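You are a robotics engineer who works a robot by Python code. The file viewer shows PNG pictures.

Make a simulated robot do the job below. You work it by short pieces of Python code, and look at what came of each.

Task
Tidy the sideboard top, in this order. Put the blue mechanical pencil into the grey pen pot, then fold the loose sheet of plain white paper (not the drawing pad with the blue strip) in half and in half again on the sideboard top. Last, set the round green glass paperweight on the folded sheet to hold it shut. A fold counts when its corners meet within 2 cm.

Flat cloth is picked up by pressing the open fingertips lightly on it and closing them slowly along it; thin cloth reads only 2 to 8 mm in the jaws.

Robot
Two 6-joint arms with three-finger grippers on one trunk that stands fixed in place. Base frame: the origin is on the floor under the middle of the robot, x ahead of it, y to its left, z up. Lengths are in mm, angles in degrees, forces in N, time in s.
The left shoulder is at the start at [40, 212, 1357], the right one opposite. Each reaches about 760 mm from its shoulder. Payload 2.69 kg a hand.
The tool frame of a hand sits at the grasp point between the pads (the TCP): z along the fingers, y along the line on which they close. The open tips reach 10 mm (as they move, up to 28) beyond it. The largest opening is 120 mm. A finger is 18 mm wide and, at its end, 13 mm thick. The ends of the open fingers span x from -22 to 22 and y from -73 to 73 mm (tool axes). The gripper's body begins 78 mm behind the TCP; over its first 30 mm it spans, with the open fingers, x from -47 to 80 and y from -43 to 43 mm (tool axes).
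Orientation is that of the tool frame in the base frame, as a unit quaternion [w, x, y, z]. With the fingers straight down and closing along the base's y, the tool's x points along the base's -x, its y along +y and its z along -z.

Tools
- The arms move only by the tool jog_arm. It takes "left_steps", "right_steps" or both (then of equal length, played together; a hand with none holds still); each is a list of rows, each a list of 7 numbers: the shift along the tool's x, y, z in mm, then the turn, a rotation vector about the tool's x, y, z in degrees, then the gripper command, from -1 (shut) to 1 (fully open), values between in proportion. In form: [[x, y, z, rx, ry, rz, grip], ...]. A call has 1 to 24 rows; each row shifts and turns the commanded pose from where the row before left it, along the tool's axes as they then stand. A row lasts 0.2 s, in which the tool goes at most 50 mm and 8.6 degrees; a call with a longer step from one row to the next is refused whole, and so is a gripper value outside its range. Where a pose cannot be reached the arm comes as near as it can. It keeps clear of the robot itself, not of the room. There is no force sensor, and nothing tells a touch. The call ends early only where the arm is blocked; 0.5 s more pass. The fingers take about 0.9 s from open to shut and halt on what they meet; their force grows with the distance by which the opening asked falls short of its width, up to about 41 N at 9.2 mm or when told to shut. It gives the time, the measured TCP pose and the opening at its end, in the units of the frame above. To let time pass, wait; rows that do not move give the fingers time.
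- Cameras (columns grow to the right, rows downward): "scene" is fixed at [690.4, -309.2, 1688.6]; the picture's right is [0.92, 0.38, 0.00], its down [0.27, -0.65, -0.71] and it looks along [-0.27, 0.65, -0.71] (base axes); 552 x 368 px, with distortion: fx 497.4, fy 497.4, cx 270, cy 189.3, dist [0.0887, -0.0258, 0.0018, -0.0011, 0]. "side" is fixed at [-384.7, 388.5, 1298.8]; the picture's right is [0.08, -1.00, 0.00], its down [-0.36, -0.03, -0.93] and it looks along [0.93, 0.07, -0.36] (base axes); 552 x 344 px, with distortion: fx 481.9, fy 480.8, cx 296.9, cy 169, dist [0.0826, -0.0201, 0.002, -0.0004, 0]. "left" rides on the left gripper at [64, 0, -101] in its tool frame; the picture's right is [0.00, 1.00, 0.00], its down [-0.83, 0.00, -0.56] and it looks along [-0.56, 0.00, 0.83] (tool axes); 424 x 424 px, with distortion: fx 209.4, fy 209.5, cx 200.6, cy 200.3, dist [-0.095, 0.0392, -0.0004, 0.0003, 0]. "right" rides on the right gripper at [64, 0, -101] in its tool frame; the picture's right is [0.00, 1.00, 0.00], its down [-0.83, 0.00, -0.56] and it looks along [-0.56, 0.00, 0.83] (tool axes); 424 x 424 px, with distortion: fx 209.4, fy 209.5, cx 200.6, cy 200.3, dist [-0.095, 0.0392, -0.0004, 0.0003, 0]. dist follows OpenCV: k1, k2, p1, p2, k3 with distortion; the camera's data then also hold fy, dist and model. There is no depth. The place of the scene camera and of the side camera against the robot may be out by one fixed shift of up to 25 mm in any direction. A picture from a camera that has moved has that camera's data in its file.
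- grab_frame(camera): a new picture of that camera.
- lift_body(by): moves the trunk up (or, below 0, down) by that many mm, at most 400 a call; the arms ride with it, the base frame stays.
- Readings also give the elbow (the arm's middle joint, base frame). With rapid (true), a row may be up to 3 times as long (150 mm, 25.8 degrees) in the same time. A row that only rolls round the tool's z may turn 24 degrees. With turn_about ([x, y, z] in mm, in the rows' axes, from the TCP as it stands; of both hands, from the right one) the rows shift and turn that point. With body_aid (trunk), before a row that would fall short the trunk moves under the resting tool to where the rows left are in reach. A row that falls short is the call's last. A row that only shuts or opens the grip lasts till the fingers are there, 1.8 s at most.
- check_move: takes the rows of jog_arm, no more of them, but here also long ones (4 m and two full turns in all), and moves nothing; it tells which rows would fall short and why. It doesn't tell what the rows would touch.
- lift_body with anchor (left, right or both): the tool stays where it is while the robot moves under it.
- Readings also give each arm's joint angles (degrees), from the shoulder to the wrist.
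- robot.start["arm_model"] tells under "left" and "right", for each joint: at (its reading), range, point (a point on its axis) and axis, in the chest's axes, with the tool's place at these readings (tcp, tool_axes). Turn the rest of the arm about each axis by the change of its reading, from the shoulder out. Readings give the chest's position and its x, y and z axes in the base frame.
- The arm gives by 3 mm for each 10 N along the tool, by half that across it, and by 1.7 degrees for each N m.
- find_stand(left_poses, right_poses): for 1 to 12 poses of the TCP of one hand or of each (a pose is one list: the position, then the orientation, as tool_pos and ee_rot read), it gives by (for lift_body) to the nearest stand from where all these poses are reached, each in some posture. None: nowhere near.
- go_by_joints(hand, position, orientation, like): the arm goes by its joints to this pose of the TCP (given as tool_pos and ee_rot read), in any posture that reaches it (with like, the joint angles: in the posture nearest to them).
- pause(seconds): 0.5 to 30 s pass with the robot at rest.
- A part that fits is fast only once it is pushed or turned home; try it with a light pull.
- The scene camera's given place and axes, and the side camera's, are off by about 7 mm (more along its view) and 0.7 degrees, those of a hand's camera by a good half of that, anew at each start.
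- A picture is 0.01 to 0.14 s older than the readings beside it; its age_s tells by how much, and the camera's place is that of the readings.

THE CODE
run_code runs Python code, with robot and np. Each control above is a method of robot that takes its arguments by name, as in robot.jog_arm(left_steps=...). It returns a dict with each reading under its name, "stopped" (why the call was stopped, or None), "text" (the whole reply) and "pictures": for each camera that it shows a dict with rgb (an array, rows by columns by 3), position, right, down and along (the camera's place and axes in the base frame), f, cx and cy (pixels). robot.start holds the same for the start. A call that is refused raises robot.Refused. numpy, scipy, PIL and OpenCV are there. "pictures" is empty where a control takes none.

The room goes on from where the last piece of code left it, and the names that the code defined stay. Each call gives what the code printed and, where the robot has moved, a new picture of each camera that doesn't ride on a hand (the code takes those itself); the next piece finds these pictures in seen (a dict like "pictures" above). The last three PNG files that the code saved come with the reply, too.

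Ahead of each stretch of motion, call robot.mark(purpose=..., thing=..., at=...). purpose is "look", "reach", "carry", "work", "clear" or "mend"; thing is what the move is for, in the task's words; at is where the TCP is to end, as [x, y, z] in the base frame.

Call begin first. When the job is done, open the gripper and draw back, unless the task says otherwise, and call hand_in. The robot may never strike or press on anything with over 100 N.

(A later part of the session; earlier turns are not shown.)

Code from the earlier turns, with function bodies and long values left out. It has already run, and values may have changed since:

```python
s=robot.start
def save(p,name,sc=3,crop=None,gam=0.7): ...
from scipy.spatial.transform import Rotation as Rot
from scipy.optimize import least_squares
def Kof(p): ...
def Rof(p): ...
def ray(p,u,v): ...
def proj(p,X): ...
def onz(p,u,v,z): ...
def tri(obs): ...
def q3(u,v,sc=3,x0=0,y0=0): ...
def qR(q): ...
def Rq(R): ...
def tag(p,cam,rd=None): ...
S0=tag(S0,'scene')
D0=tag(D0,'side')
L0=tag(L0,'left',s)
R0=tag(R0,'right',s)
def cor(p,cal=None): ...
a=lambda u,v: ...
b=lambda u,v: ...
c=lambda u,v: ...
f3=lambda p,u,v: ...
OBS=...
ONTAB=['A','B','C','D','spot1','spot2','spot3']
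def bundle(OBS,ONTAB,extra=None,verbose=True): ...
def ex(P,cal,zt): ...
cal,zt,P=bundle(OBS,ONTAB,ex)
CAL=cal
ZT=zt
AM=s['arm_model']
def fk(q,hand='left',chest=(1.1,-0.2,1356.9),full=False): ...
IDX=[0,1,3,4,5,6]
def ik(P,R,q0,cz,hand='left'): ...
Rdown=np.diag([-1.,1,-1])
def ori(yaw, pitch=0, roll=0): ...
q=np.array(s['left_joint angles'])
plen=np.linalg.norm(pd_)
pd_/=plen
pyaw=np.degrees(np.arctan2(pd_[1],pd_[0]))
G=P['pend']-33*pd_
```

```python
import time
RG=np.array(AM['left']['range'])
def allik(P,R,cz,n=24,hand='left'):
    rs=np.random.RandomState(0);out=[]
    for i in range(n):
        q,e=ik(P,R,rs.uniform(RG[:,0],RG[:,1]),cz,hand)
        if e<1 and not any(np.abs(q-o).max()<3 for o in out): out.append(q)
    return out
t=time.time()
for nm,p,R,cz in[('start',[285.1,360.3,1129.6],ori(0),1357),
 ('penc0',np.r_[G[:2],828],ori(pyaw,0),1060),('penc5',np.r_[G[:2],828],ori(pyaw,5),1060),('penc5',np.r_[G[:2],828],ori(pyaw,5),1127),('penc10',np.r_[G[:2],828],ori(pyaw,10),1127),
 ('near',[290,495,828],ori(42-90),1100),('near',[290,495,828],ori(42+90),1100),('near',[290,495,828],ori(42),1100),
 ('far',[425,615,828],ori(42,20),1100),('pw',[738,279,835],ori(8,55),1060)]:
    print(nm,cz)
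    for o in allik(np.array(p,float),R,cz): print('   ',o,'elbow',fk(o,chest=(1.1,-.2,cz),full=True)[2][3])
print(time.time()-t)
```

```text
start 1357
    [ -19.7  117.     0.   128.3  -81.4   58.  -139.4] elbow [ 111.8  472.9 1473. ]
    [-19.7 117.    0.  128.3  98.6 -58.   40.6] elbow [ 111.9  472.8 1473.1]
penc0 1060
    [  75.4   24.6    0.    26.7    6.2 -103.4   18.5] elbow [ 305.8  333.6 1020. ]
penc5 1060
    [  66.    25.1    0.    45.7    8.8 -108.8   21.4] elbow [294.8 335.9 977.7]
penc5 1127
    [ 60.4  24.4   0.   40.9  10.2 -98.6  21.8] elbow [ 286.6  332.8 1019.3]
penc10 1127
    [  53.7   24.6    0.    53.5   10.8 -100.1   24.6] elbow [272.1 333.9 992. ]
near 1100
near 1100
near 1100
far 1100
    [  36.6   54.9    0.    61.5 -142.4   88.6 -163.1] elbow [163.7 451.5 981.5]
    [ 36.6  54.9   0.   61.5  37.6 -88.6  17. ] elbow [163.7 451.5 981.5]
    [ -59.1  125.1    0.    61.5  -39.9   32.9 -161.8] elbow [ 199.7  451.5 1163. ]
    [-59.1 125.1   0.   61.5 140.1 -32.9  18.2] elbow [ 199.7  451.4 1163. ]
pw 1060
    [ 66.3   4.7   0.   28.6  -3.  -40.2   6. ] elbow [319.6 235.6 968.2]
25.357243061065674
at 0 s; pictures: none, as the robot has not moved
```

```python
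def Rx(a): a=np.radians(a);c,s_=np.cos(a),np.sin(a);return np.array([[1,0,0],[0,c,-s_],[0,s_,c]])
def Ry(a): a=np.radians(a);c,s_=np.cos(a),np.sin(a);return np.array([[c,0,s_],[0,1,0],[-s_,0,c]])
def Rz(a): a=np.radians(a);c,s_=np.cos(a),np.sin(a);return np.array([[c,-s_,0],[s_,c,0],[0,0,1]])
def ori(yaw,pitch=0,roll=0): return Rz(yaw)@Rx(roll)@Ry(-pitch)@Rdown
E1=np.array([27.8,0,-293.2]);E2=np.array([-27.6,0,-238.9]);LW=220.4
def fk2(q,cz):
    Sh=np.array([40.8,211.6,cz]);R1=Ry(-q[0])@Rx(q[1]);R2=R1@Ry(-q[3]);el=Sh+R1@E1;w=el+R2@E2
    R=R2@Rz(q[4])@Ry(-q[5])@Rz(q[6])@Rdown;return w+LW*R[:,2],R,el,w
def aik(Pt,R,cz,mar=0):
    w=np.array(Pt,float)-LW*R[:,2]-np.array([40.8,211.6,cz]);d=np.linalg.norm(w)
    l1,l2=np.linalg.norm(E1),np.linalg.norm(E2);cg=(d*d-l1*l1-l2*l2)/(2*l1*l2)
    if abs(cg)>1: return []
    q4=np.degrees(np.arccos(cg)+np.arctan2(27.8,293.2)+np.arctan2(27.6,238.9))
    v=E1+Ry(-q4)@E2;a_=-v[2];b_=v[0]
    if abs(w[1])>abs(a_): return []
    out=[]
    for q2 in(np.degrees(np.arcsin(w[1]/a_)),180-np.degrees(np.arcsin(w[1]/a_))):
        q1=np.degrees(np.arctan2(w[0],-w[2])-np.arctan2(b_,a_*np.cos(np.radians(q2))));q1=(q1+120)%360-120
        M=(Ry(-q1)@Rx(q2)@Ry(-q4)).T@R@Rdown.T
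        for sg in(1,-1):
            be=sg*np.arccos(np.clip(M[2,2],-1,1))
            q5=np.degrees(np.arctan2(sg*M[1,2],sg*M[0,2]));q7=np.degrees(np.arctan2(sg*M[2,1],-sg*M[2,0]))
            q=np.array([q1,q2,0,q4,q5,-np.degrees(be),q7])
            if np.all(q[IDX]>=RG[IDX,0]+mar) and np.all(q[IDX]<=RG[IDX,1]-mar): out.append(q)
    return out
print(fk2(s['left_joint angles'],1356.9)[0],aik([285.1,360.3,1129.6],ori(0),1356.9))
print(aik(np.r_[G[:2],828],ori(pyaw,5),1127))
# sheet frame
Cn=(P['A']+P['B']+P['C']+P['D'])/4
eL=(P['C']+P['D']-P['A']-P['B']);eL[2]=0;eL/=np.linalg.norm(eL);eW=np.array([-eL[1],eL[0],0]);syaw=np.degrees(np.arctan2(eL[1],eL[0]));print(Cn,syaw)
def sp(l,w,h=0): return np.array([Cn[0],Cn[1],ZT])+l*eL+w*eW+[0,0,h]
for l in(-105,-50,0,50,100):
  for tl in(-45,-30,-15,0,15,30,45,60):
    R=Rz(syaw)@Ry(-tl)@Rz(90)@Rdown
    tip=sp(l,0,2);T=tip-26*R[:,2]
    cs=[cz for cz in range(880,1371,10) if aik(T,R,cz,2)]
    print(l,tl,(cs[0],cs[-1],len(cs)) if cs else None,end=' | ')
  print()
```

```text
[ 285.2  360.5 1129.3] [array([-19.6, 117. ,   0. , 128.3,  98.6, -58.1,  40.6]), array([ -19.6,  117. ,    0. ,  128.3,  -81.4,   58.1, -139.4])]
[array([ 60.3,  24.4,   0. ,  40.9,  10.2, -98.6,  21.8])]
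[357.1 554.5 800.4] 41.8628159410953
-105 -45 None | -105 -30 (880, 1240, 25) | -105 -15 (880, 1360, 49) | -105 0 (880, 1370, 26) | -105 15 (1220, 1370, 16) | -105 30 (1220, 1370, 16) | -105 45 (1180, 1370, 12) | -105 60 (1120, 1370, 26) | 
-50 -45 None | -50 -30 None | -50 -15 (880, 1270, 36) | -50 0 (880, 1370, 50) | -50 15 (880, 1370, 23) | -50 30 (1200, 1370, 18) | -50 45 (1180, 1370, 14) | -50 60 (1130, 1370, 25) | 
0 -45 None | 0 -30 None | 0 -15 (1090, 1110, 3) | 0 0 (880, 1310, 44) | 0 15 (880, 1370, 50) | 0 30 (1160, 1370, 22) | 0 45 (1160, 1370, 20) | 0 60 (1120, 1370, 22) | 
50 -45 None | 50 -30 None | 50 -15 None | 50 0 (910, 1180, 28) | 50 15 (880, 1320, 45) | 50 30 (880, 1370, 38) | 50 45 (1120, 1370, 26) | 50 60 (1100, 1360, 19) | 
100 -45 None | 100 -30 None | 100 -15 None | 100 0 None | 100 15 (880, 1220, 35) | 100 30 (880, 1310, 44) | 100 45 (880, 1330, 34) | 100 60 (1060, 1320, 27) |
at 0 s; pictures: none, as the robot has not moved
```

```python
from scipy.spatial.transform import Slerp
ST={}
def upd(r):
    ST['r']=r;ST['P']=np.array(r['left_tool_pos'],float);ST['R']=qR(r['left_ee_rot']);ST['q']=np.array(r['left_joint angles']);ST['cz']=r['chest position'][2];ST['gap']=r['left_finger_gap']
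    print('t',r['time'],'P',ST['P'],'gap',ST['gap'],'q',ST['q'],'cz',ST['cz'],'stopped',r['stopped'])
upd(s)
def snap(cam='left'):
    p=robot.grab_frame(camera=cam)['pictures'][cam];return tag(p,cam,ST['r'])
T=np.r_[G[:2],1105];R=ori(pyaw,4)
ql=aik(T,R,1357)[0];print(ql,aik(np.r_[G[:2],828],R,1157))
robot.mark(purpose='reach',thing='blue mechanical pencil',at=[float(G[0]),float(G[1]),828])
r=robot.go_by_joints(hand='left',position=T.tolist(),orientation=Rq(R),like=ql.tolist());upd(r);print(r['text'])
L1=snap();save(L1,'a.png')
```

```text
t 0.0 P [ 285.1  360.3 1129.6] gap 119.9 q [-19.7 116.9   0.  128.2  98.6 -58.1  40.5] cz 1356.9 stopped None
[  65.4   24.9    0.    42.2    9.2 -105.6   21.1] [array([ 61.5,  23.8,   0. ,  31.7,   9.7, -91.4,  20.7])]
t 2.7 P [ 526.1  426.7 1104.7] gap 119.9 q [  65.2   24.8    0.    41.8    9.3 -104.9   21.2] cz 1360.8 stopped None
time: 2.7
left_tool_pos: [526.1, 426.7, 1104.7]
left_ee_rot: [0.032, -0.349, 0.937, 0.012]
left_finger_gap: 119.9
left_joint angles: [65.2, 24.8, 0.0, 41.8, 9.3, -104.9, 21.2]
left_elbow: [293.3, 336.9, 1274.6]
right_tool_pos: [551.9, -211.0, 1135.4]
right_ee_rot: [0.0, 0.0, 1.0, 0.0]
right_finger_gap: 120.2
right_joint angles: [69.1, 0.0, 0.0, 45.7, 0.0, -114.8, 0.0]
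right_elbow: [323.3, -212.1, 1282.7]
trunk travel left (down, up): [-484.0, 14.0]
chest position: [0.6, -0.7, 1360.8]
chest axes: [[1.0, 0.0, -0.0003], [0.0, 1.0, -0.0002], [0.0003, 0.0002, 1.0]]
at 3 s; pictures: scene, side, a.png
```

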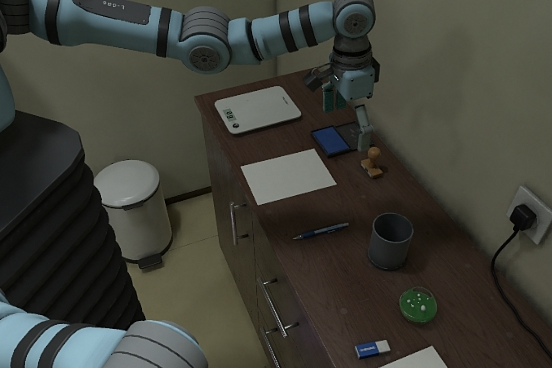

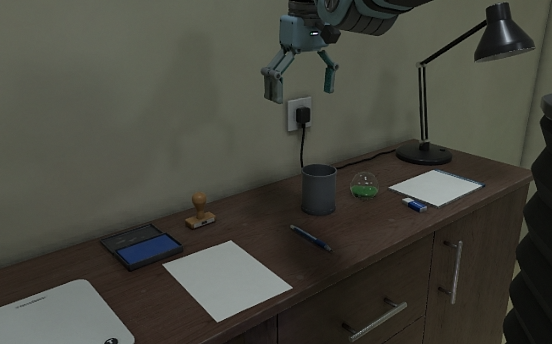

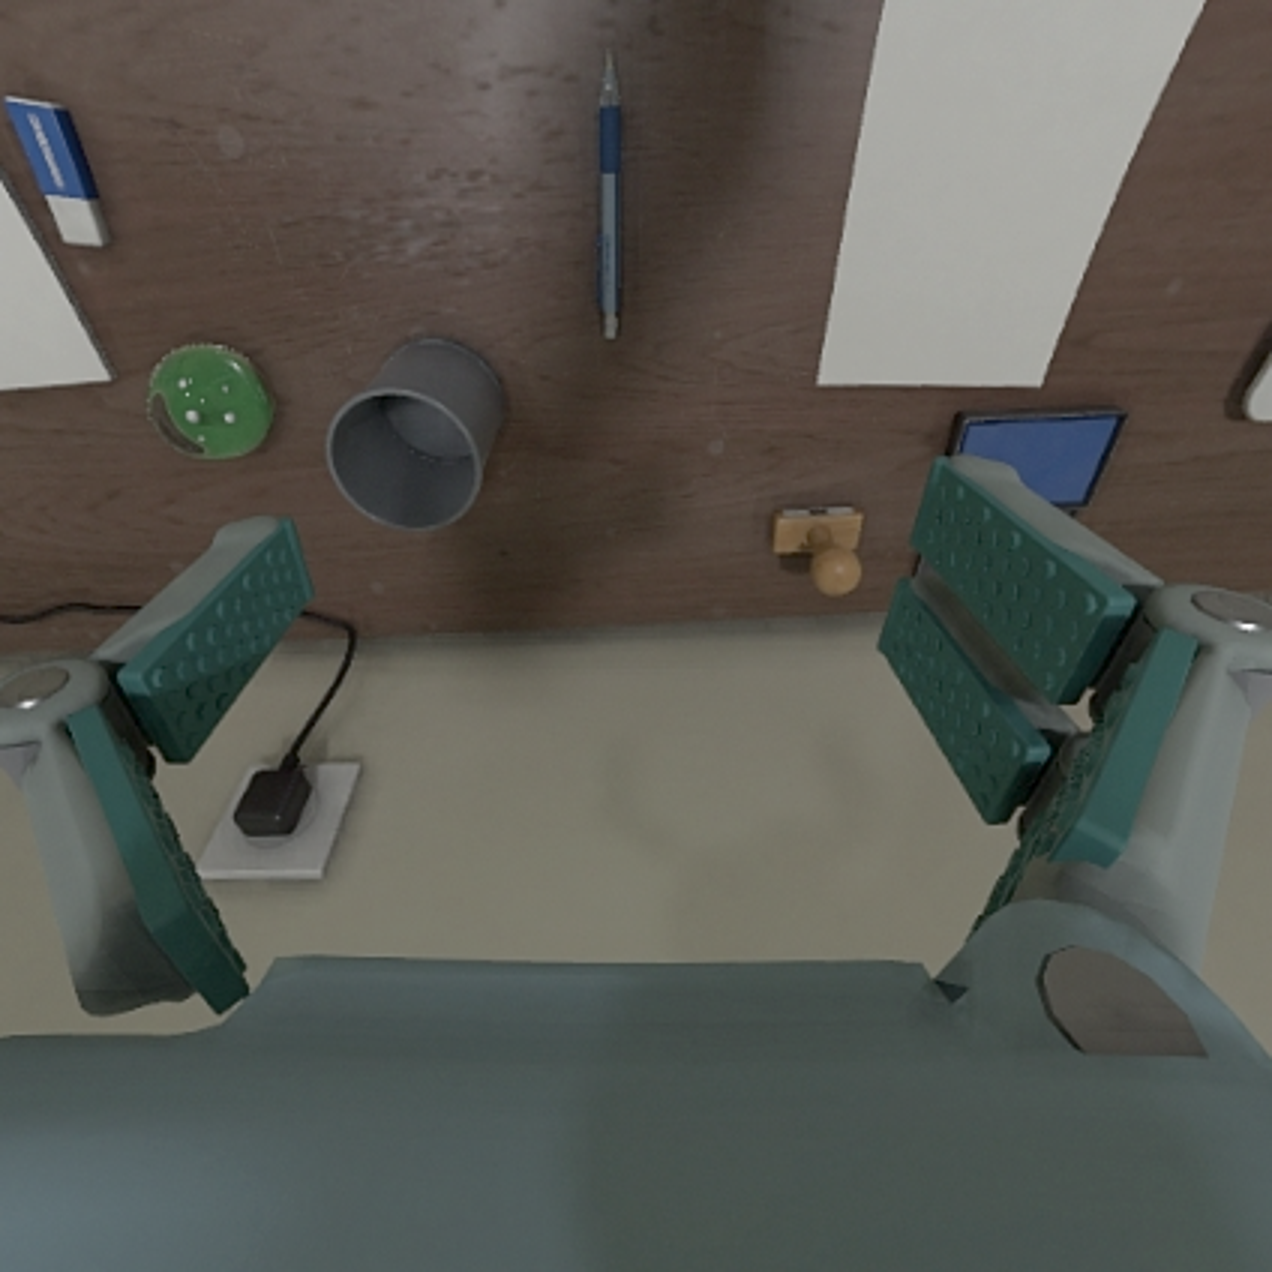

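```python
r=robot.lift_body(by=-220);upd(r)
L2=snap();save(L2,'a.png')
```

```text
t 6.0 P [526.2 428.4 885.5] gap 119.9 q [  65.6   24.8    0.    41.5    9.1 -105.1   21.1] cz 1137.9 stopped None
at 6 s; pictures: scene, side, a.png
```

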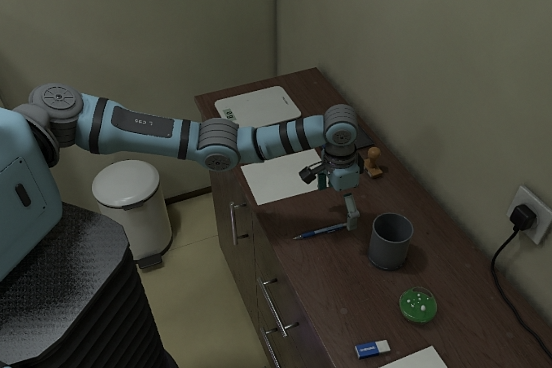

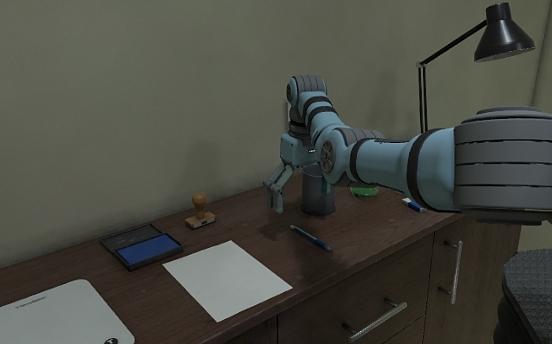

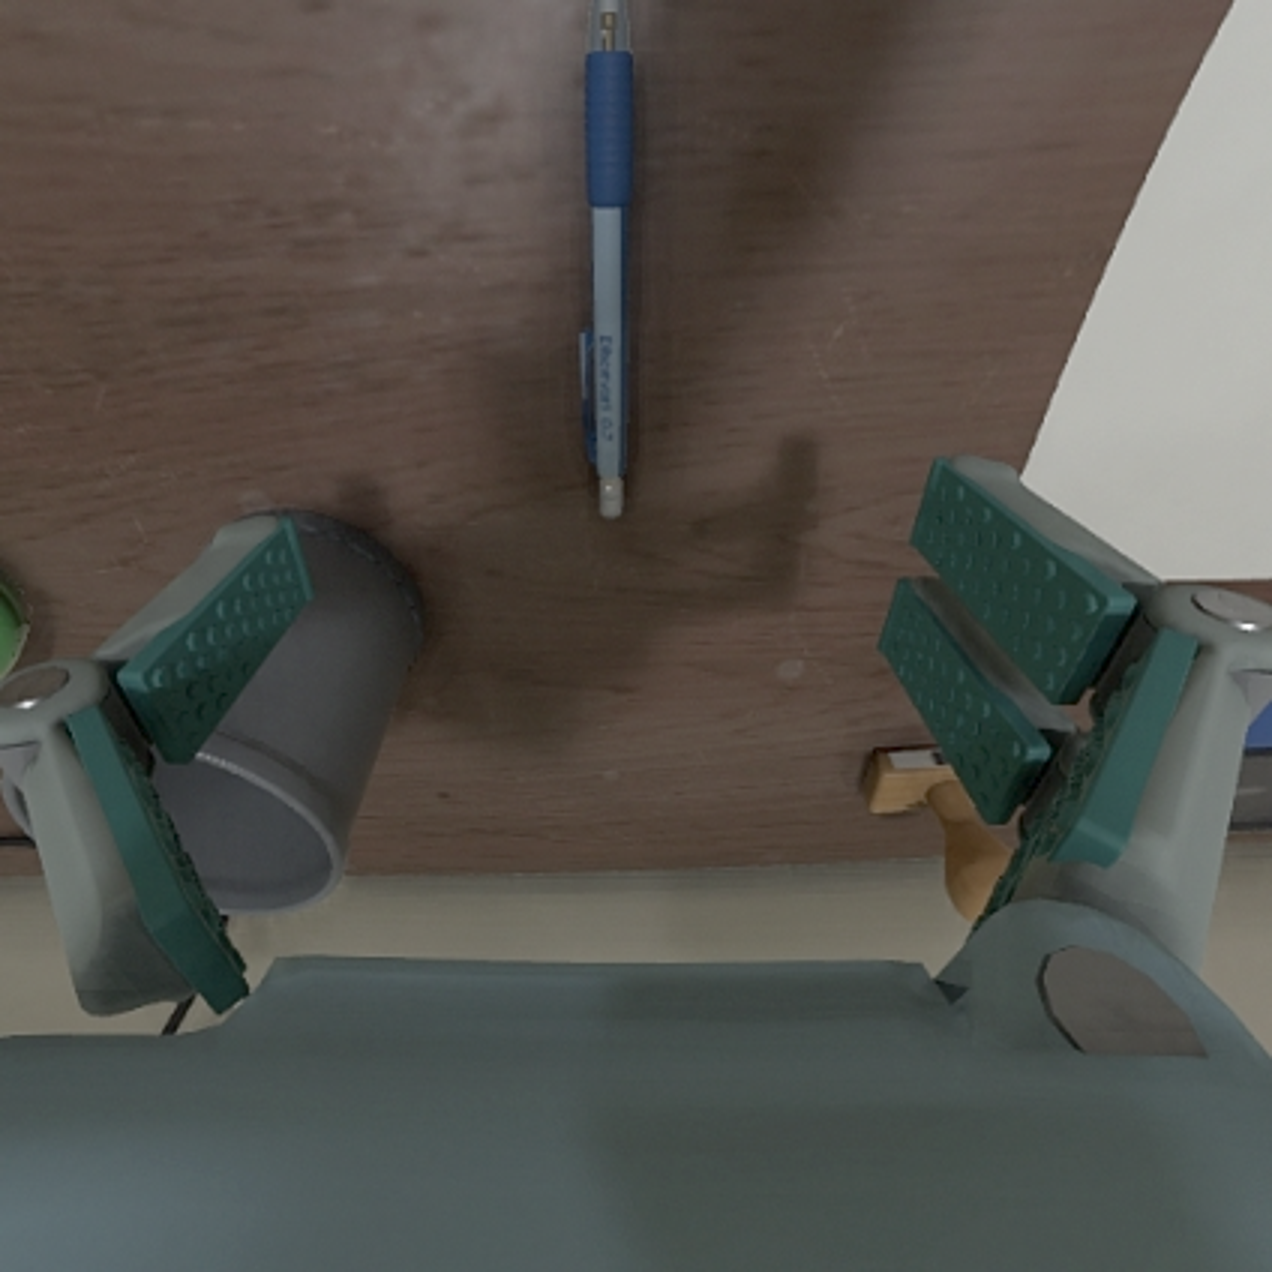

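```python
OBS['C']+=[f3(L1,817,385)];OBS['D']+=[f3(L1,1042,387)]
OBS['spot2']+=[f3(L1,715,446),f3(L2,790,669)];OBS['spot3']+=[f3(L1,231,142)]
OBS['knot']=[f3(L1,504,552),f3(L2,444,795),c(570,1191),a(1187,590)];ONTAB.append('knot')
OBS['spot4']=[f3(L1,378,589),]; del OBS['spot4']
OBS['pgrip']+=[f3(L1,610,173),f3(L2,610,207)]
OBS['pend']+=[f3(L1,611,336),f3(L2,611,514)]
OBS['ptip']=[a(376,623),f3(L1,609,50)]
OBS['potrim']+=[f3(L1,407,456)]
OBS['padc']+=[f3(L1,113,380)]
OBS['pw']+=[f3(L1,210,401)]
def ex2(P,cal,zt):
    r=ex(P,cal,zt);p=cor(L0,cal)
    for X,(u,v) in(((22,60,10),(940,459)),((4,60,10),(912,541)),((-4,60,10),(900,581)),((-22,60,10),(879,645)),((9,-60,10),(291,520)),((-9,-60,10),(313,596))):
        r+=list((proj(p,L0['tp']+L0['tR']@np.array(X))[0]-q3(u,v))/2.5)
    return r
cal,zt,P=bundle(OBS,ONTAB,ex2)
for e in['AB','BC','CD','DA']: print(e,np.linalg.norm(P[e[0]]-P[e[1]]))
print(np.round(ex2(P,cal,zt),1))
```

```text
A [226.4 538.2 795.3] [0.3, 0.2, 0.2]
B [326.5 427.6 794.9] [0.3, 0.2, 0.1]
C [484.6 570.4 795.4] [0.1, 0.1, 0.4, 0.3]
D [383.7 681.5 795.6] [0.1, 0.2, 0.4, 1.0]
spot1 [360.3 417.7 794.7] [0.3, 0.4, 0.2]
spot2 [557.6 553.4 794.6] [0.3, 0.2, 0.0, 0.5, 0.3]
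spot3 [606.1 225.8 794.3] [0.3, 0.4, 0.2, 0.1, 0.6]
pgrip [484.3 391.8 801.3] [0.3, 0.2, 0.2, 0.6, 0.4]
pend [549.9 450.1 797.9] [0.4, 0.4, 0.3, 0.1, 0.4]
ptip [445.9 357.2 799.7] [0.5, 0.3]
potrim [650.8 393.1 891.5] [0.8, 0.6, 0.1, 0.9]
pw [738.5 279.2 822. ] [0.5, 0.8, 0.5, 2.3, 0.6]
padc [780.8 215.9 800.4] [0.3, 0.3, 0.1, 0.4]
pad2 [823.3 -38.1 797.9] [0.4, 0.3, 0.2]
pad3 [929.   67.3 799.6] [0.8, 1.0, 0.5]
eras [678.1 165.4 803.9] [0.5, 0.7, 0.4, 0.9]
lampbtn [1067.7   23.3  813.5] [0.2, 0.2]
pin1 [ 274.9  286.9 1170.7] [0.1, 0.0]
pin2 [ 261.7  433.4 1170.5] [0.5, 0.2]
knot [724.2 494.2 794.6] [0.1, 0.2, 0.3, 0.2]
shift [ -2.1 -16.8  -4.5] zt 794.5626167801936 +- 1.347162586594691
scene [-7.31, 13.0, -9.39, -0.02, -0.71, 0.32]
side [18.14, 7.11, -3.99, -0.01, 0.48, -0.04]
left [-1.76, 1.07, 4.1, 0.26, 0.02, -0.48]
right [-0.24, -0.42, 2.64, 0.16, -0.34, -0.03]
AB 149.15271792655196
BC 213.0382846030308
CD 150.0242216757572
DA 212.72758424110594
[-0.3 -0.2  0.1  0.2 -1.3  0.  -0.9  0.6 -0.6 -0.2 -0.6  0.6  0.6  0.
  0.7  0.2]
at 6 s; pictures: none, as the robot has not moved
```

```python
CAL=cal;ZT=zt
CMD={'P':ST['P'].copy(),'R':ST['R'].copy(),'g':120.}
def sync(): CMD['P']=ST['P'].copy();CMD['R']=ST['R'].copy()
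def torows(poses):
    Pc,Rc=CMD['P'],CMD['R'];rows=[]
    for p,R,g in poses:
        rows.append([*(Rc.T@(p-Pc)),*np.degrees(Rot.from_matrix(Rc.T@R).as_rotvec()),float(np.clip(g/60-1,-1,1))]);Pc,Rc=p,R
    return [[float(x) for x in r] for r in rows]
def seg(a_,b_,n,ease=False):
    sl=Slerp([0,1],Rot.from_matrix([a_[1],b_[1]]));out=[]
    for i in range(1,n+1):
        t=i/n
        if ease: t=.5*t+.5*(3*t*t-2*t**3)
        out.append((a_[0]+(np.array(b_[0],float)-a_[0])*t,sl(t).as_matrix(),a_[2]+(b_[2]-a_[2])*t))
    return out
def cur(): return (CMD['P'].copy(),CMD['R'].copy(),CMD['g'])
def track(poses,cz=None,q=None,show=True):
    cz=cz or ST['cz'];q=ST['q'] if q is None else q;ok=True;qs=[]
    for i,(p,R,g) in enumerate(poses):
        so=aik(p,R,cz)
        if not so:
            ok=False;qs.append(None)
            if show:print(i,p,'NO IK')
            continue
        q2=min(so,key=lambda x:np.abs(x-q).max());dq=np.abs(q2-q).max()
        if dq>35: ok=False
        if show:print(i,p,q2,'dq',round(dq),'elb z',round(fk2(q2,cz)[2][2]))
        q=q2;qs.append(q)
    return ok,qs
def run(poses,**kw):
    for k in range(0,len(poses),24):
        ch=poses[k:k+24];r=robot.jog_arm(left_steps=torows(ch),**kw)
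        CMD['P'],CMD['R'],CMD['g']=np.array(ch[-1][0],float),ch[-1][1],ch[-1][2];upd(r)
        print(' err',ST['P']-CMD['P'],np.degrees(Rot.from_matrix(ST['R']@CMD['R'].T).as_rotvec()))
        if r['stopped']: print(r['text']);break
    return r
pd_=P['pend']-P['ptip'];pd_[2]=0;plen=np.linalg.norm(pd_);pd_/=plen;pyaw=np.degrees(np.arctan2(pd_[1],pd_[0]));print(plen,pyaw)
G=P['pend']-34*pd_
Rg=ori(pyaw,3.5)
ps=seg(cur(),(np.r_[G[:2],834],Rg,36),5,True)
print(track(ps+[(np.r_[G[:2],825],Rg,36)])[0])
r=run(ps)
L3=snap();save(L3,'a.png')
```

```text
139.42850857804638 41.74789858910139
0 [525.9 428.3 877.7] [  65.2   24.8    0.    40.5    9.2 -103.9   21. ] dq 1 elb z 1052
1 [525.6 428.  866.1] [  64.3   24.7    0.    39.6    9.4 -102.2   21.3] dq 2 elb z 1047
2 [525.2 427.8 853.4] [  63.4   24.6    0.    38.4    9.7 -100.2   21.5] dq 2 elb z 1043
3 [524.8 427.6 841.8] [ 62.7  24.4   0.   36.9   9.8 -98.3  21.7] dq 2 elb z 1040
4 [524.5 427.4 834. ] [ 62.4  24.3   0.   35.8   9.8 -96.9  21.7] dq 1 elb z 1039
5 [524.5 427.4 825. ] [ 62.2  24.1   0.   34.1   9.8 -95.   21.6] dq 2 elb z 1038
True
t 7.3 P [523.2 426.2 832.6] gap 35.5 q [ 61.6  24.2   0.   37.2  10.1 -97.4  22.2] cz 1137.9 stopped None
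 err [-1.3 -1.2 -1.4] [ 0.1 -0.  -0. ]
at 7 s; pictures: scene, side, a.png
```

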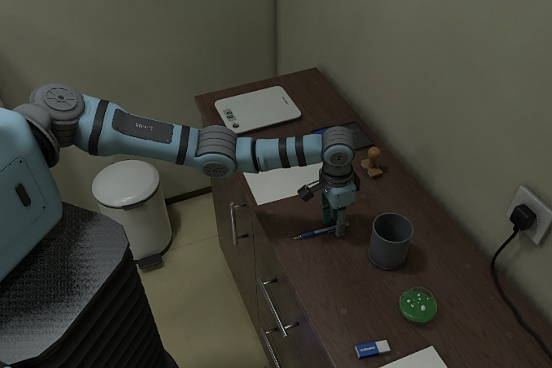

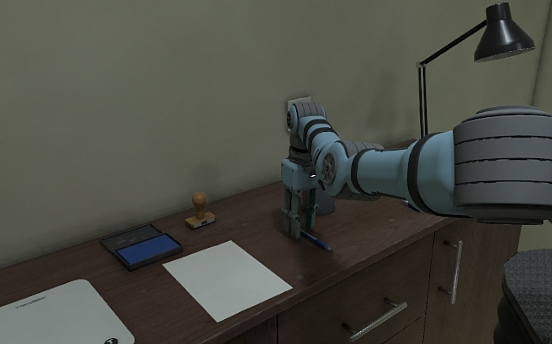

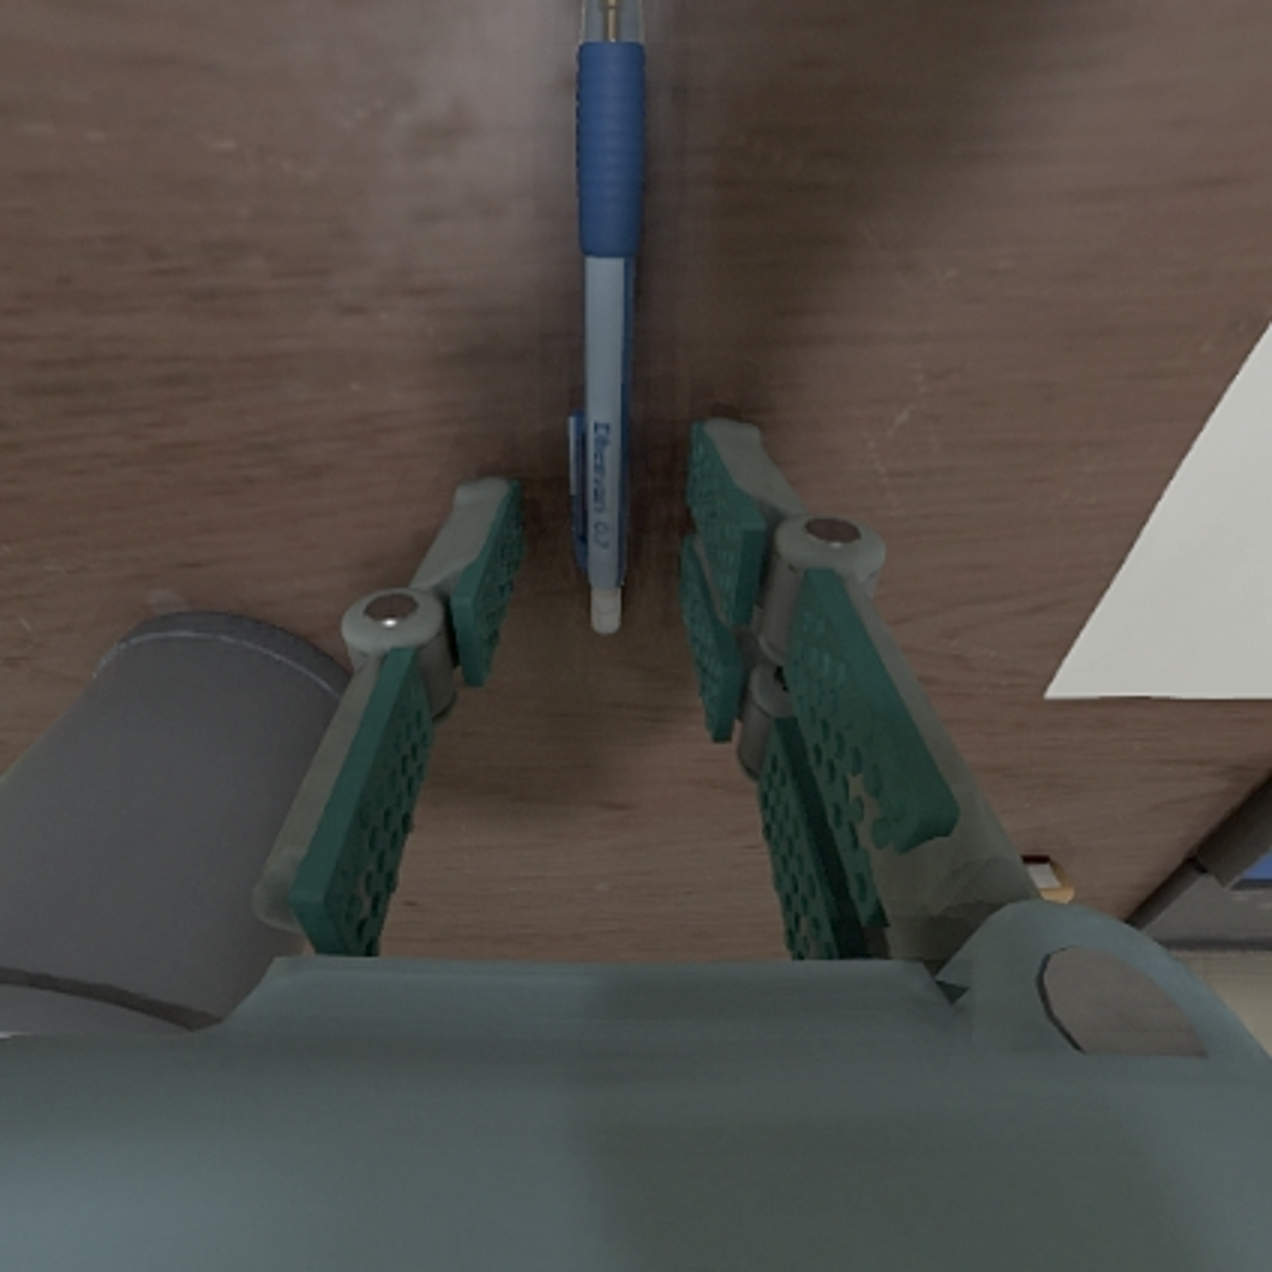

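```python
OBS['C']+=[f3(L3,1044,697)];OBS['pgrip']+=[f3(L3,610,256)];OBS['pend']+=[f3(L3,605,628)];OBS['knot']+=[f3(L3,411,903)]
cal,zt,P=bundle(OBS,ONTAB,ex2,False);print(zt,cal['left'],P['pgrip'],P['pend'],P['C'],P['potrim'])
CAL=cal;ZT=zt
def toolx(p,u,v,x):
    o,d=ray(cor(p),u,v);o=p['tR'].T@(o-p['tp']);d=p['tR'].T@d;return o+d*(x-o[0])/d[0]
for (u,v),x in(((695,425),22),((519,482),9),((684,538),-4),((524,548),-9)): print(toolx(L3,*q3(u,v),x))
for (u,v),x in(((940,459),22),((291,520),9),((900,581),-4),((313,596),-9)): print(toolx(L2,*q3(u,v),x))
print(toolx(L3,*q3(830,531),23.9),toolx(L3,*q3(391,607),10.9),toolx(L2,*q3(1230,608),23.9),toolx(L2,*q3(33,689),10.9))
print(L3['tR'].T@(P['pend']-L3['tp']),L3['tR'].T@(P['pgrip']-L3['tp']))
```

```text
796.7362420668336 [-2.   1.1  4.2  0.3  0.1 -0.3] [484.1 392.7 803.1] [548.8 450.  801.2] [483.  570.4 798.1] [649.1 393.4 893. ]
[22.  18.8 26.1]
[  9.  -17.9  27.1]
[-4.  18.4 26.4]
[ -9.  -18.3  30.6]
[22.  62.6 14. ]
[  9.  -63.6  13.4]
[-4.  60.8 12.1]
[ -9.  -63.5  13.2]
[ 23.9  30.6 -24.4] [ 10.9 -30.7 -23.8] [ 23.9  73.5 -39. ] [ 10.9 -75.4 -39.7]
[-32.9   0.7  33.5] [53.2  1.  26.2]
at 7 s; pictures: none, as the robot has not moved
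```

```python
p0=CMD['P'].copy();p1=p0+[0,0,-6.5]
ps=[(p0+[0,0,-4],Rg,34),(p1,Rg,28),(p1,Rg,20),(p1,Rg,12),(p1,Rg,3)]
r=run(ps)
L4=snap();save(L4,'a.png',2)
```

```text
t 9.4 P [523.6 427.1 827.9] gap 12.3 q [ 62.4  23.9   0.   34.4   9.3 -95.7  21.4] cz 1138.5 stopped None
 err [-0.9 -0.3  0.4] [ 0.3  0.4 -0.4]
at 9 s; pictures: scene, side, a.png
```

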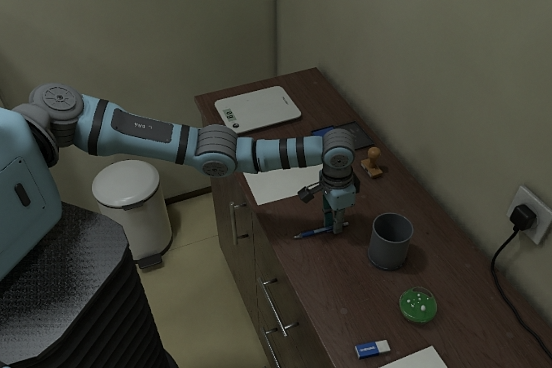

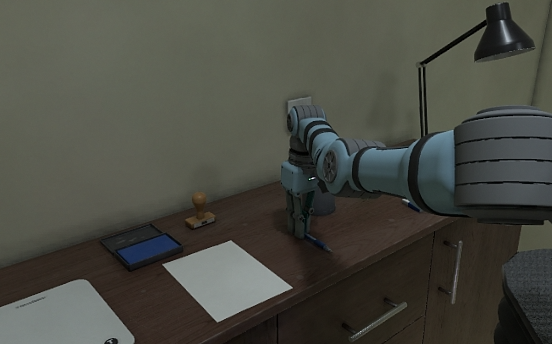

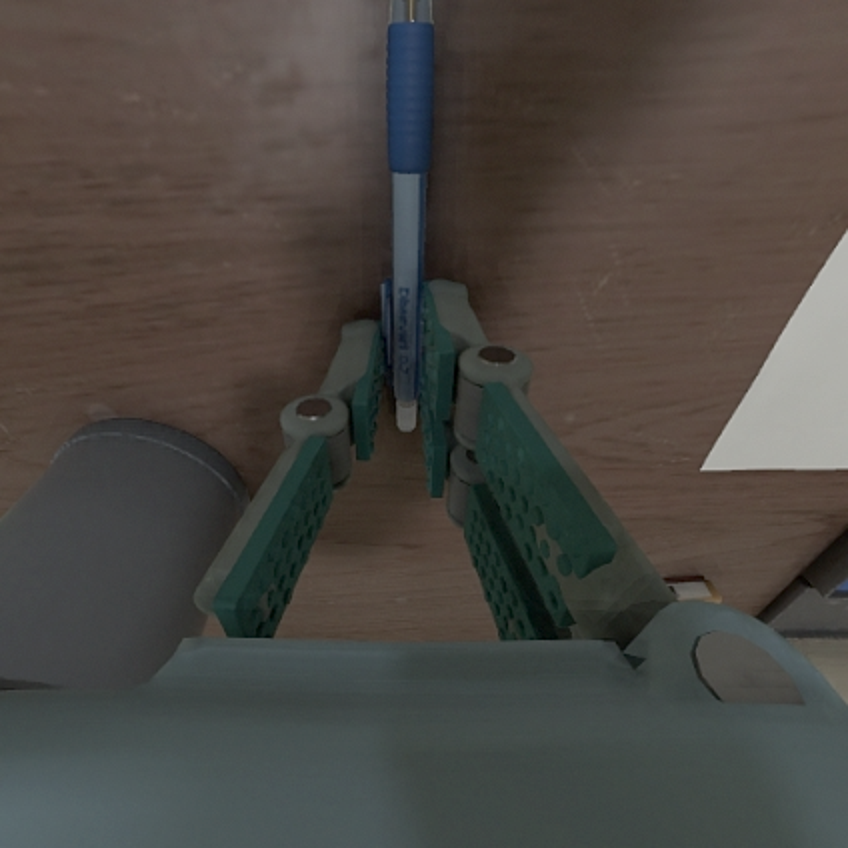

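```python
def ss(t,a_=0,b_=1): t=np.clip((t-a_)/(b_-a_),0,1);return t*t*(3-2*t)
POT=P['potrim'].copy()
tipT=np.array([106,0.5,19.5])
Rp=ori(28,82)
hd=np.array([np.cos(np.radians(28)),np.sin(np.radians(28)),0])
tipgoal=np.r_[POT[:2],POT[2]+22]-8*hd
Pp=tipgoal-Rp@tipT;print(Pp)
p0=CMD['P'].copy();n=15;ps=[]
for i in range(1,n+1):
    t=i/n
    p=np.r_[p0[:2]+(Pp[:2]-p0[:2])*ss(t,.3,1),p0[2]+(Pp[2]-p0[2])*ss(t,-.05,.8)]
    k=.5*ss(t,.1,1)+.5*np.clip((t-.1)/.9,0,1)
    R=ori(pyaw+(28-pyaw)*k,3.5+(82-3.5)*k);ps.append((p,R,3))
    tp=p+R@tipT;print(tp,np.linalg.norm(tp[:2]-POT[:2]).round())
ok,qs=track(ps);rows=np.array(torows(ps));print(ok,np.linalg.norm(rows[:,:3],axis=1).max(),np.linalg.norm(rows[:,3:6],axis=1).max())
print(robot.check_move(left_steps=torows(ps))['text'])
```

```text
[ 638.2  387.  1022.7]
[446.1 358.2 811.6] 206.0
[446.4 359.  822. ] 206.0
[447.3 361.6 832. ] 204.0
[449.1 365.1 843.5] 202.0
[452.7 369.4 855.9] 198.0
[462.5 373.1 868.6] 188.0
[478.3 376.1 881.1] 172.0
[498.7 378.6 892.9] 151.0
[522.4 380.6 903.4] 127.0
[547.9 382.3 911.6] 102.0
[573.4 383.6 916.5] 76.0
[597.3 384.8 917. ] 52.0
[617.8 386.  915.5] 32.0
[633.3 387.5 914.9] 17.0
[642.  389.6 915. ] 8.0
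0 [524.5 427.4 837.5] [ 62.5  24.3   0.   36.3   9.8 -97.4  21.8] dq 2 elb z 1040
1 [524.5 427.4 850.8] [  60.6   24.7    0.    43.2   10.3 -101.    22.6] dq 7 elb z 1032
2 [524.5 427.4 868.2] [  56.7   25.1    0.    54.6   10.6 -104.8   23.9] dq 11 elb z 1016
3 [524.5 427.4 888.6] [  53.6   25.6    0.    65.3   10.4 -107.6   24.9] dq 11 elb z 1004
4 [525.3 427.2 910.8] [  51.    26.     0.    74.8    9.5 -109.1   25.4] dq 10 elb z 994
5 [530.8 425.2 933.7] [  49.6   25.7    0.    82.1    7.3 -108.9   25.2] dq 7 elb z 988
6 [540.8 421.7 956.2] [  48.8   24.5    0.    87.5    4.  -106.8   24.3] dq 5 elb z 984
7 [554.  417.  977.1] [  48.2   22.8    0.    91.2    0.1 -103.1   23.1] dq 4 elb z 979
8 [569.3 411.5 995.4] [ 47.5  20.7   0.   93.5  -4.  -97.7  22. ] dq 5 elb z 974
9 [ 585.4  405.8 1009.8] [ 46.4  18.6   0.   94.5  -7.8 -90.7  21.3] dq 7 elb z 967
10 [ 601.3  400.1 1019.3] [ 44.9  16.7   0.   94.4 -11.3 -82.6  21.3] dq 8 elb z 959
11 [ 615.7  395.  1022.7] [ 43.   15.1   0.   93.3 -14.6 -73.6  22.3] dq 9 elb z 950
12 [ 627.4  390.9 1022.7] [ 41.1  13.8   0.   91.5 -17.8 -64.8  24. ] dq 9 elb z 942
13 [ 635.3  388.  1022.7] [ 39.5  13.1   0.   89.8 -20.7 -57.4  26. ] dq 7 elb z 936
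14 [ 638.2  387.  1022.7] [ 38.1  13.    0.   89.  -22.9 -52.1  28.1] dq 5 elb z 931
True 25.19363917332153 7.364826770840907
every row is in reach
at 9 s; pictures: scene, side
```

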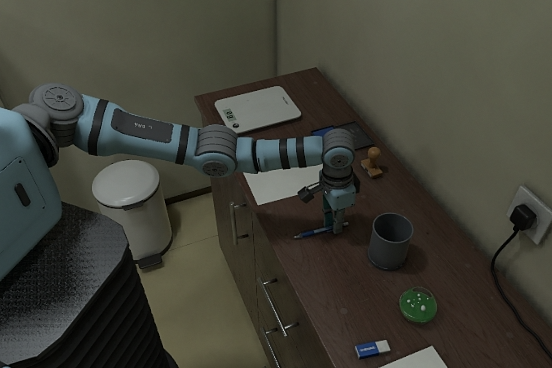

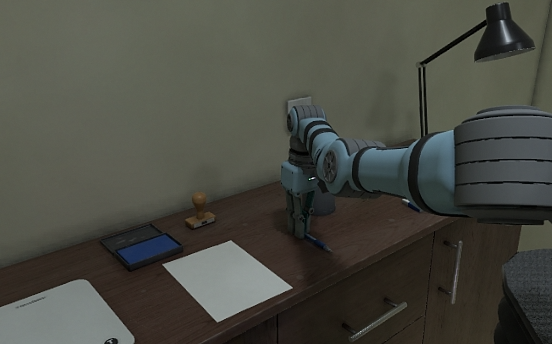

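```python
robot.mark(purpose='carry',thing='blue mechanical pencil',at=[float(Pp[0]),float(Pp[1]),925])
r=run(ps)
L5=snap();save(L5,'a.png',2);S5=snap('scene');save(S5,'b.png',5,(300,130,480,300))
```

```text
t 12.8 P [ 637.2  386.5 1022.9] gap 12.7 q [ 37.8  12.6   0.   89.3 -23.8 -51.8  28.3] cz 1138.2 stopped None
 err [-1.  -0.5  0.2] [ 0.2 -0.2  0.2]
at 13 s; pictures: scene, side, a.png, b.png
```

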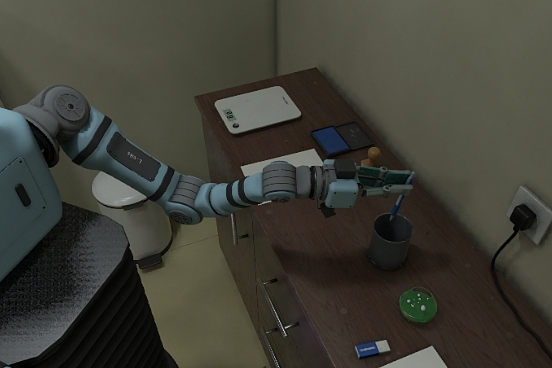

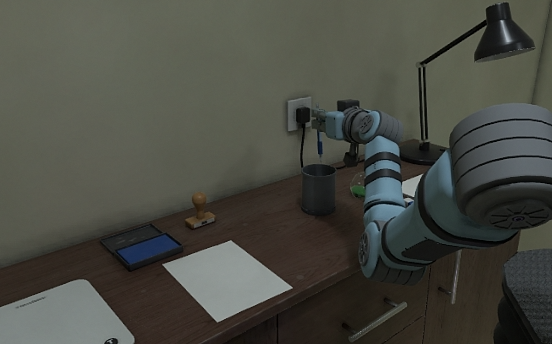

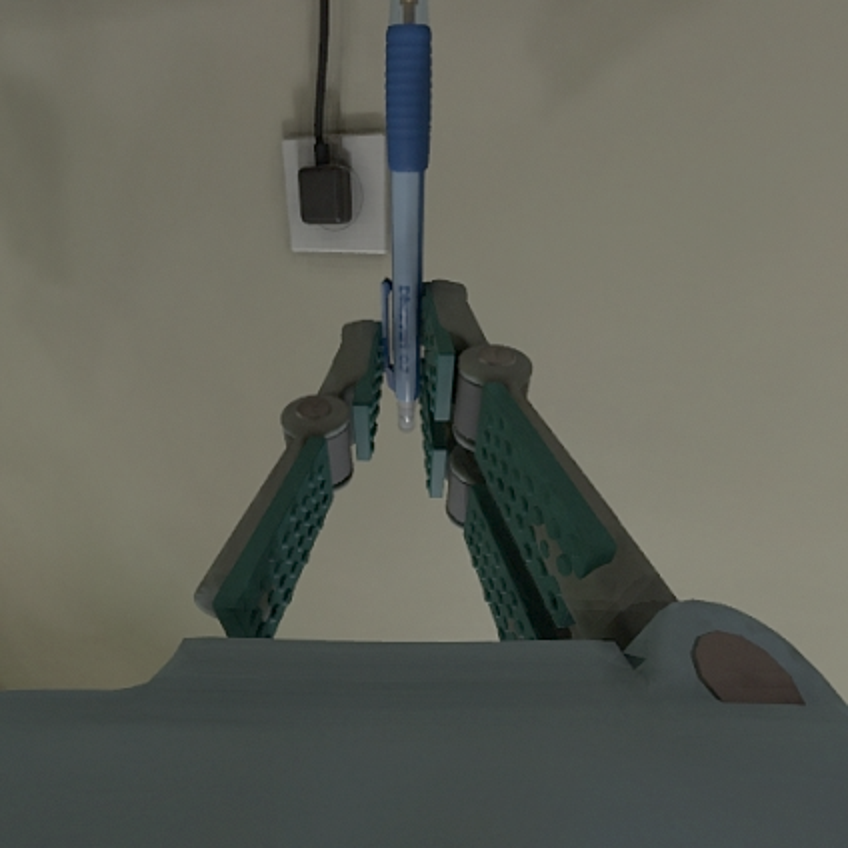

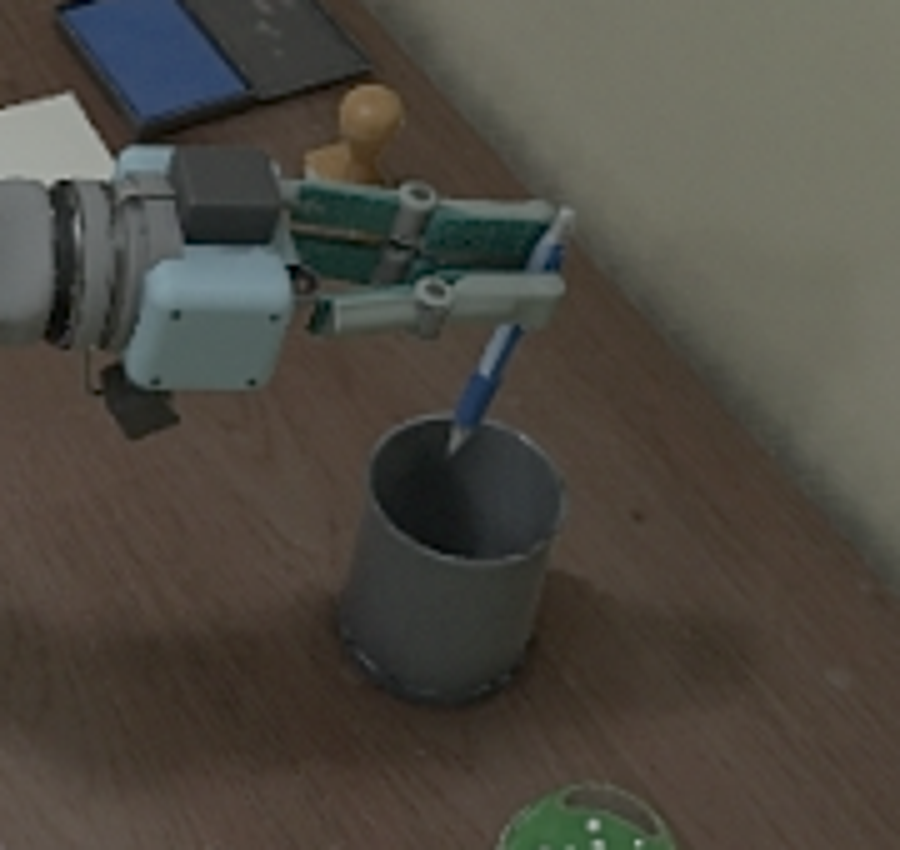

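```python
p1=np.r_[Pp[:2],923]
ps=seg(cur(),(p1,Rp,3),6,True)
print(track(ps,show=False)[0])
r=run(ps)
S6=snap('scene');save(S6,'b.png',5,(300,130,480,300));D6=snap('side');save(D6,'a.png',6,(260,120,400,240))
```

```text
True
t 15.2 P [636.7 386.7 923.7] gap 12.5 q [ 30.3  11.1   0.   78.  -36.3 -36.5  43.8] cz 1138.2 stopped None
 err [-1.5 -0.3  0.7] [ 0.3 -0.2  0.3]
at 15 s; pictures: scene, side, b.png, a.png
```

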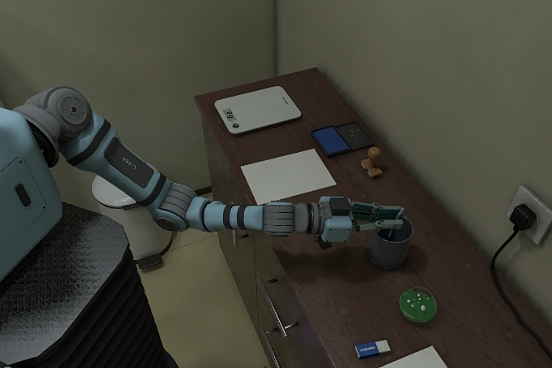

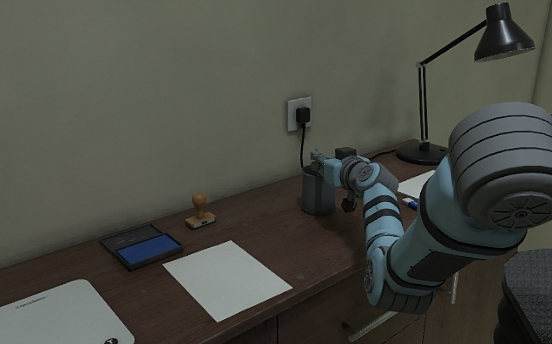

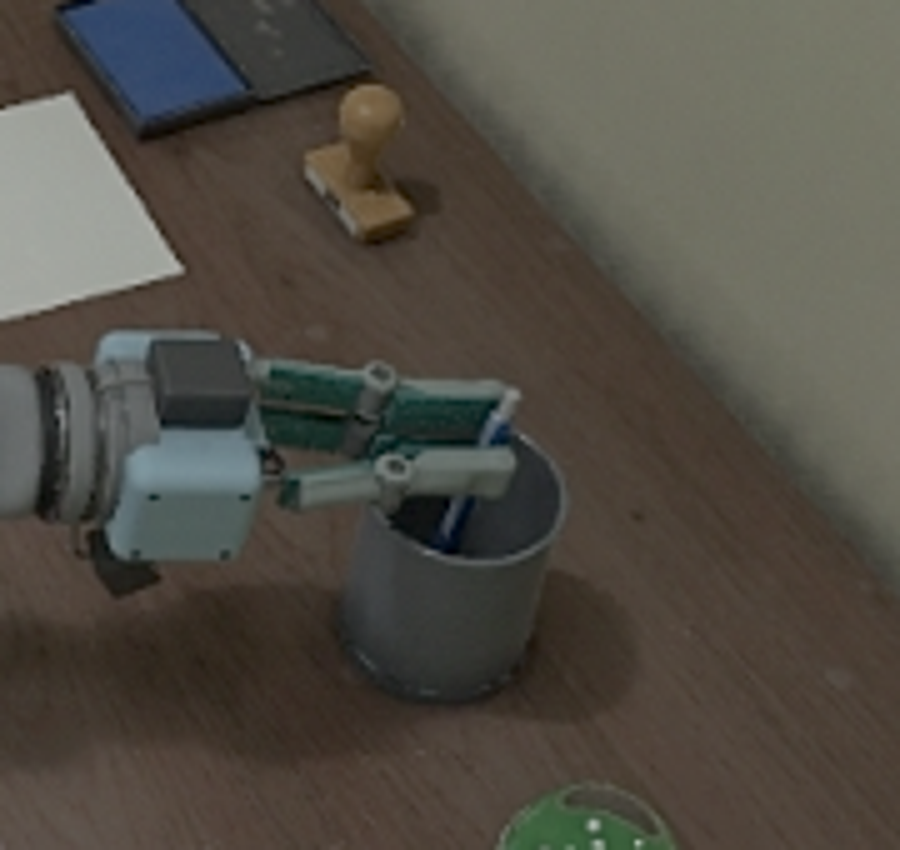

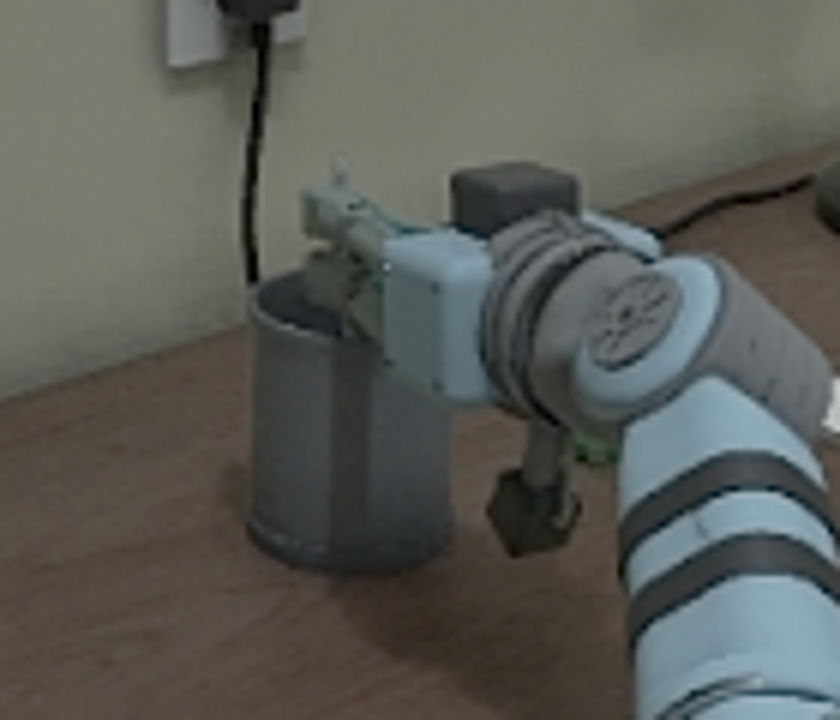

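```python
robot.mark(purpose='clear',thing='blue mechanical pencil',at=[float(x) for x in p1-60*hd+[0,0,45]])
ps=[(p1,Rp,14),(p1,Rp,26),(p1,Rp,38),(p1,Rp,40)]
ps+=seg(ps[-1],(p1-60*hd+[0,0,45],ori(30,74),46),4,True)
print(track(ps,show=False)[0])
r=run(ps)
S6=snap('scene');save(S6,'b.png',5,(300,130,480,300));L6=snap();save(L6,'a.png',2)
```

```text
True
t 17.7 P [582.1 357.9 968.7] gap 46.3 q [ 27.7   8.5   0.  103.  -25.2 -64.1  27.1] cz 1138.2 stopped None
 err [-3.2 -0.9  0.7] [ 0.  -0.1 -0.1]
at 18 s; pictures: scene, side, b.png, a.png
```

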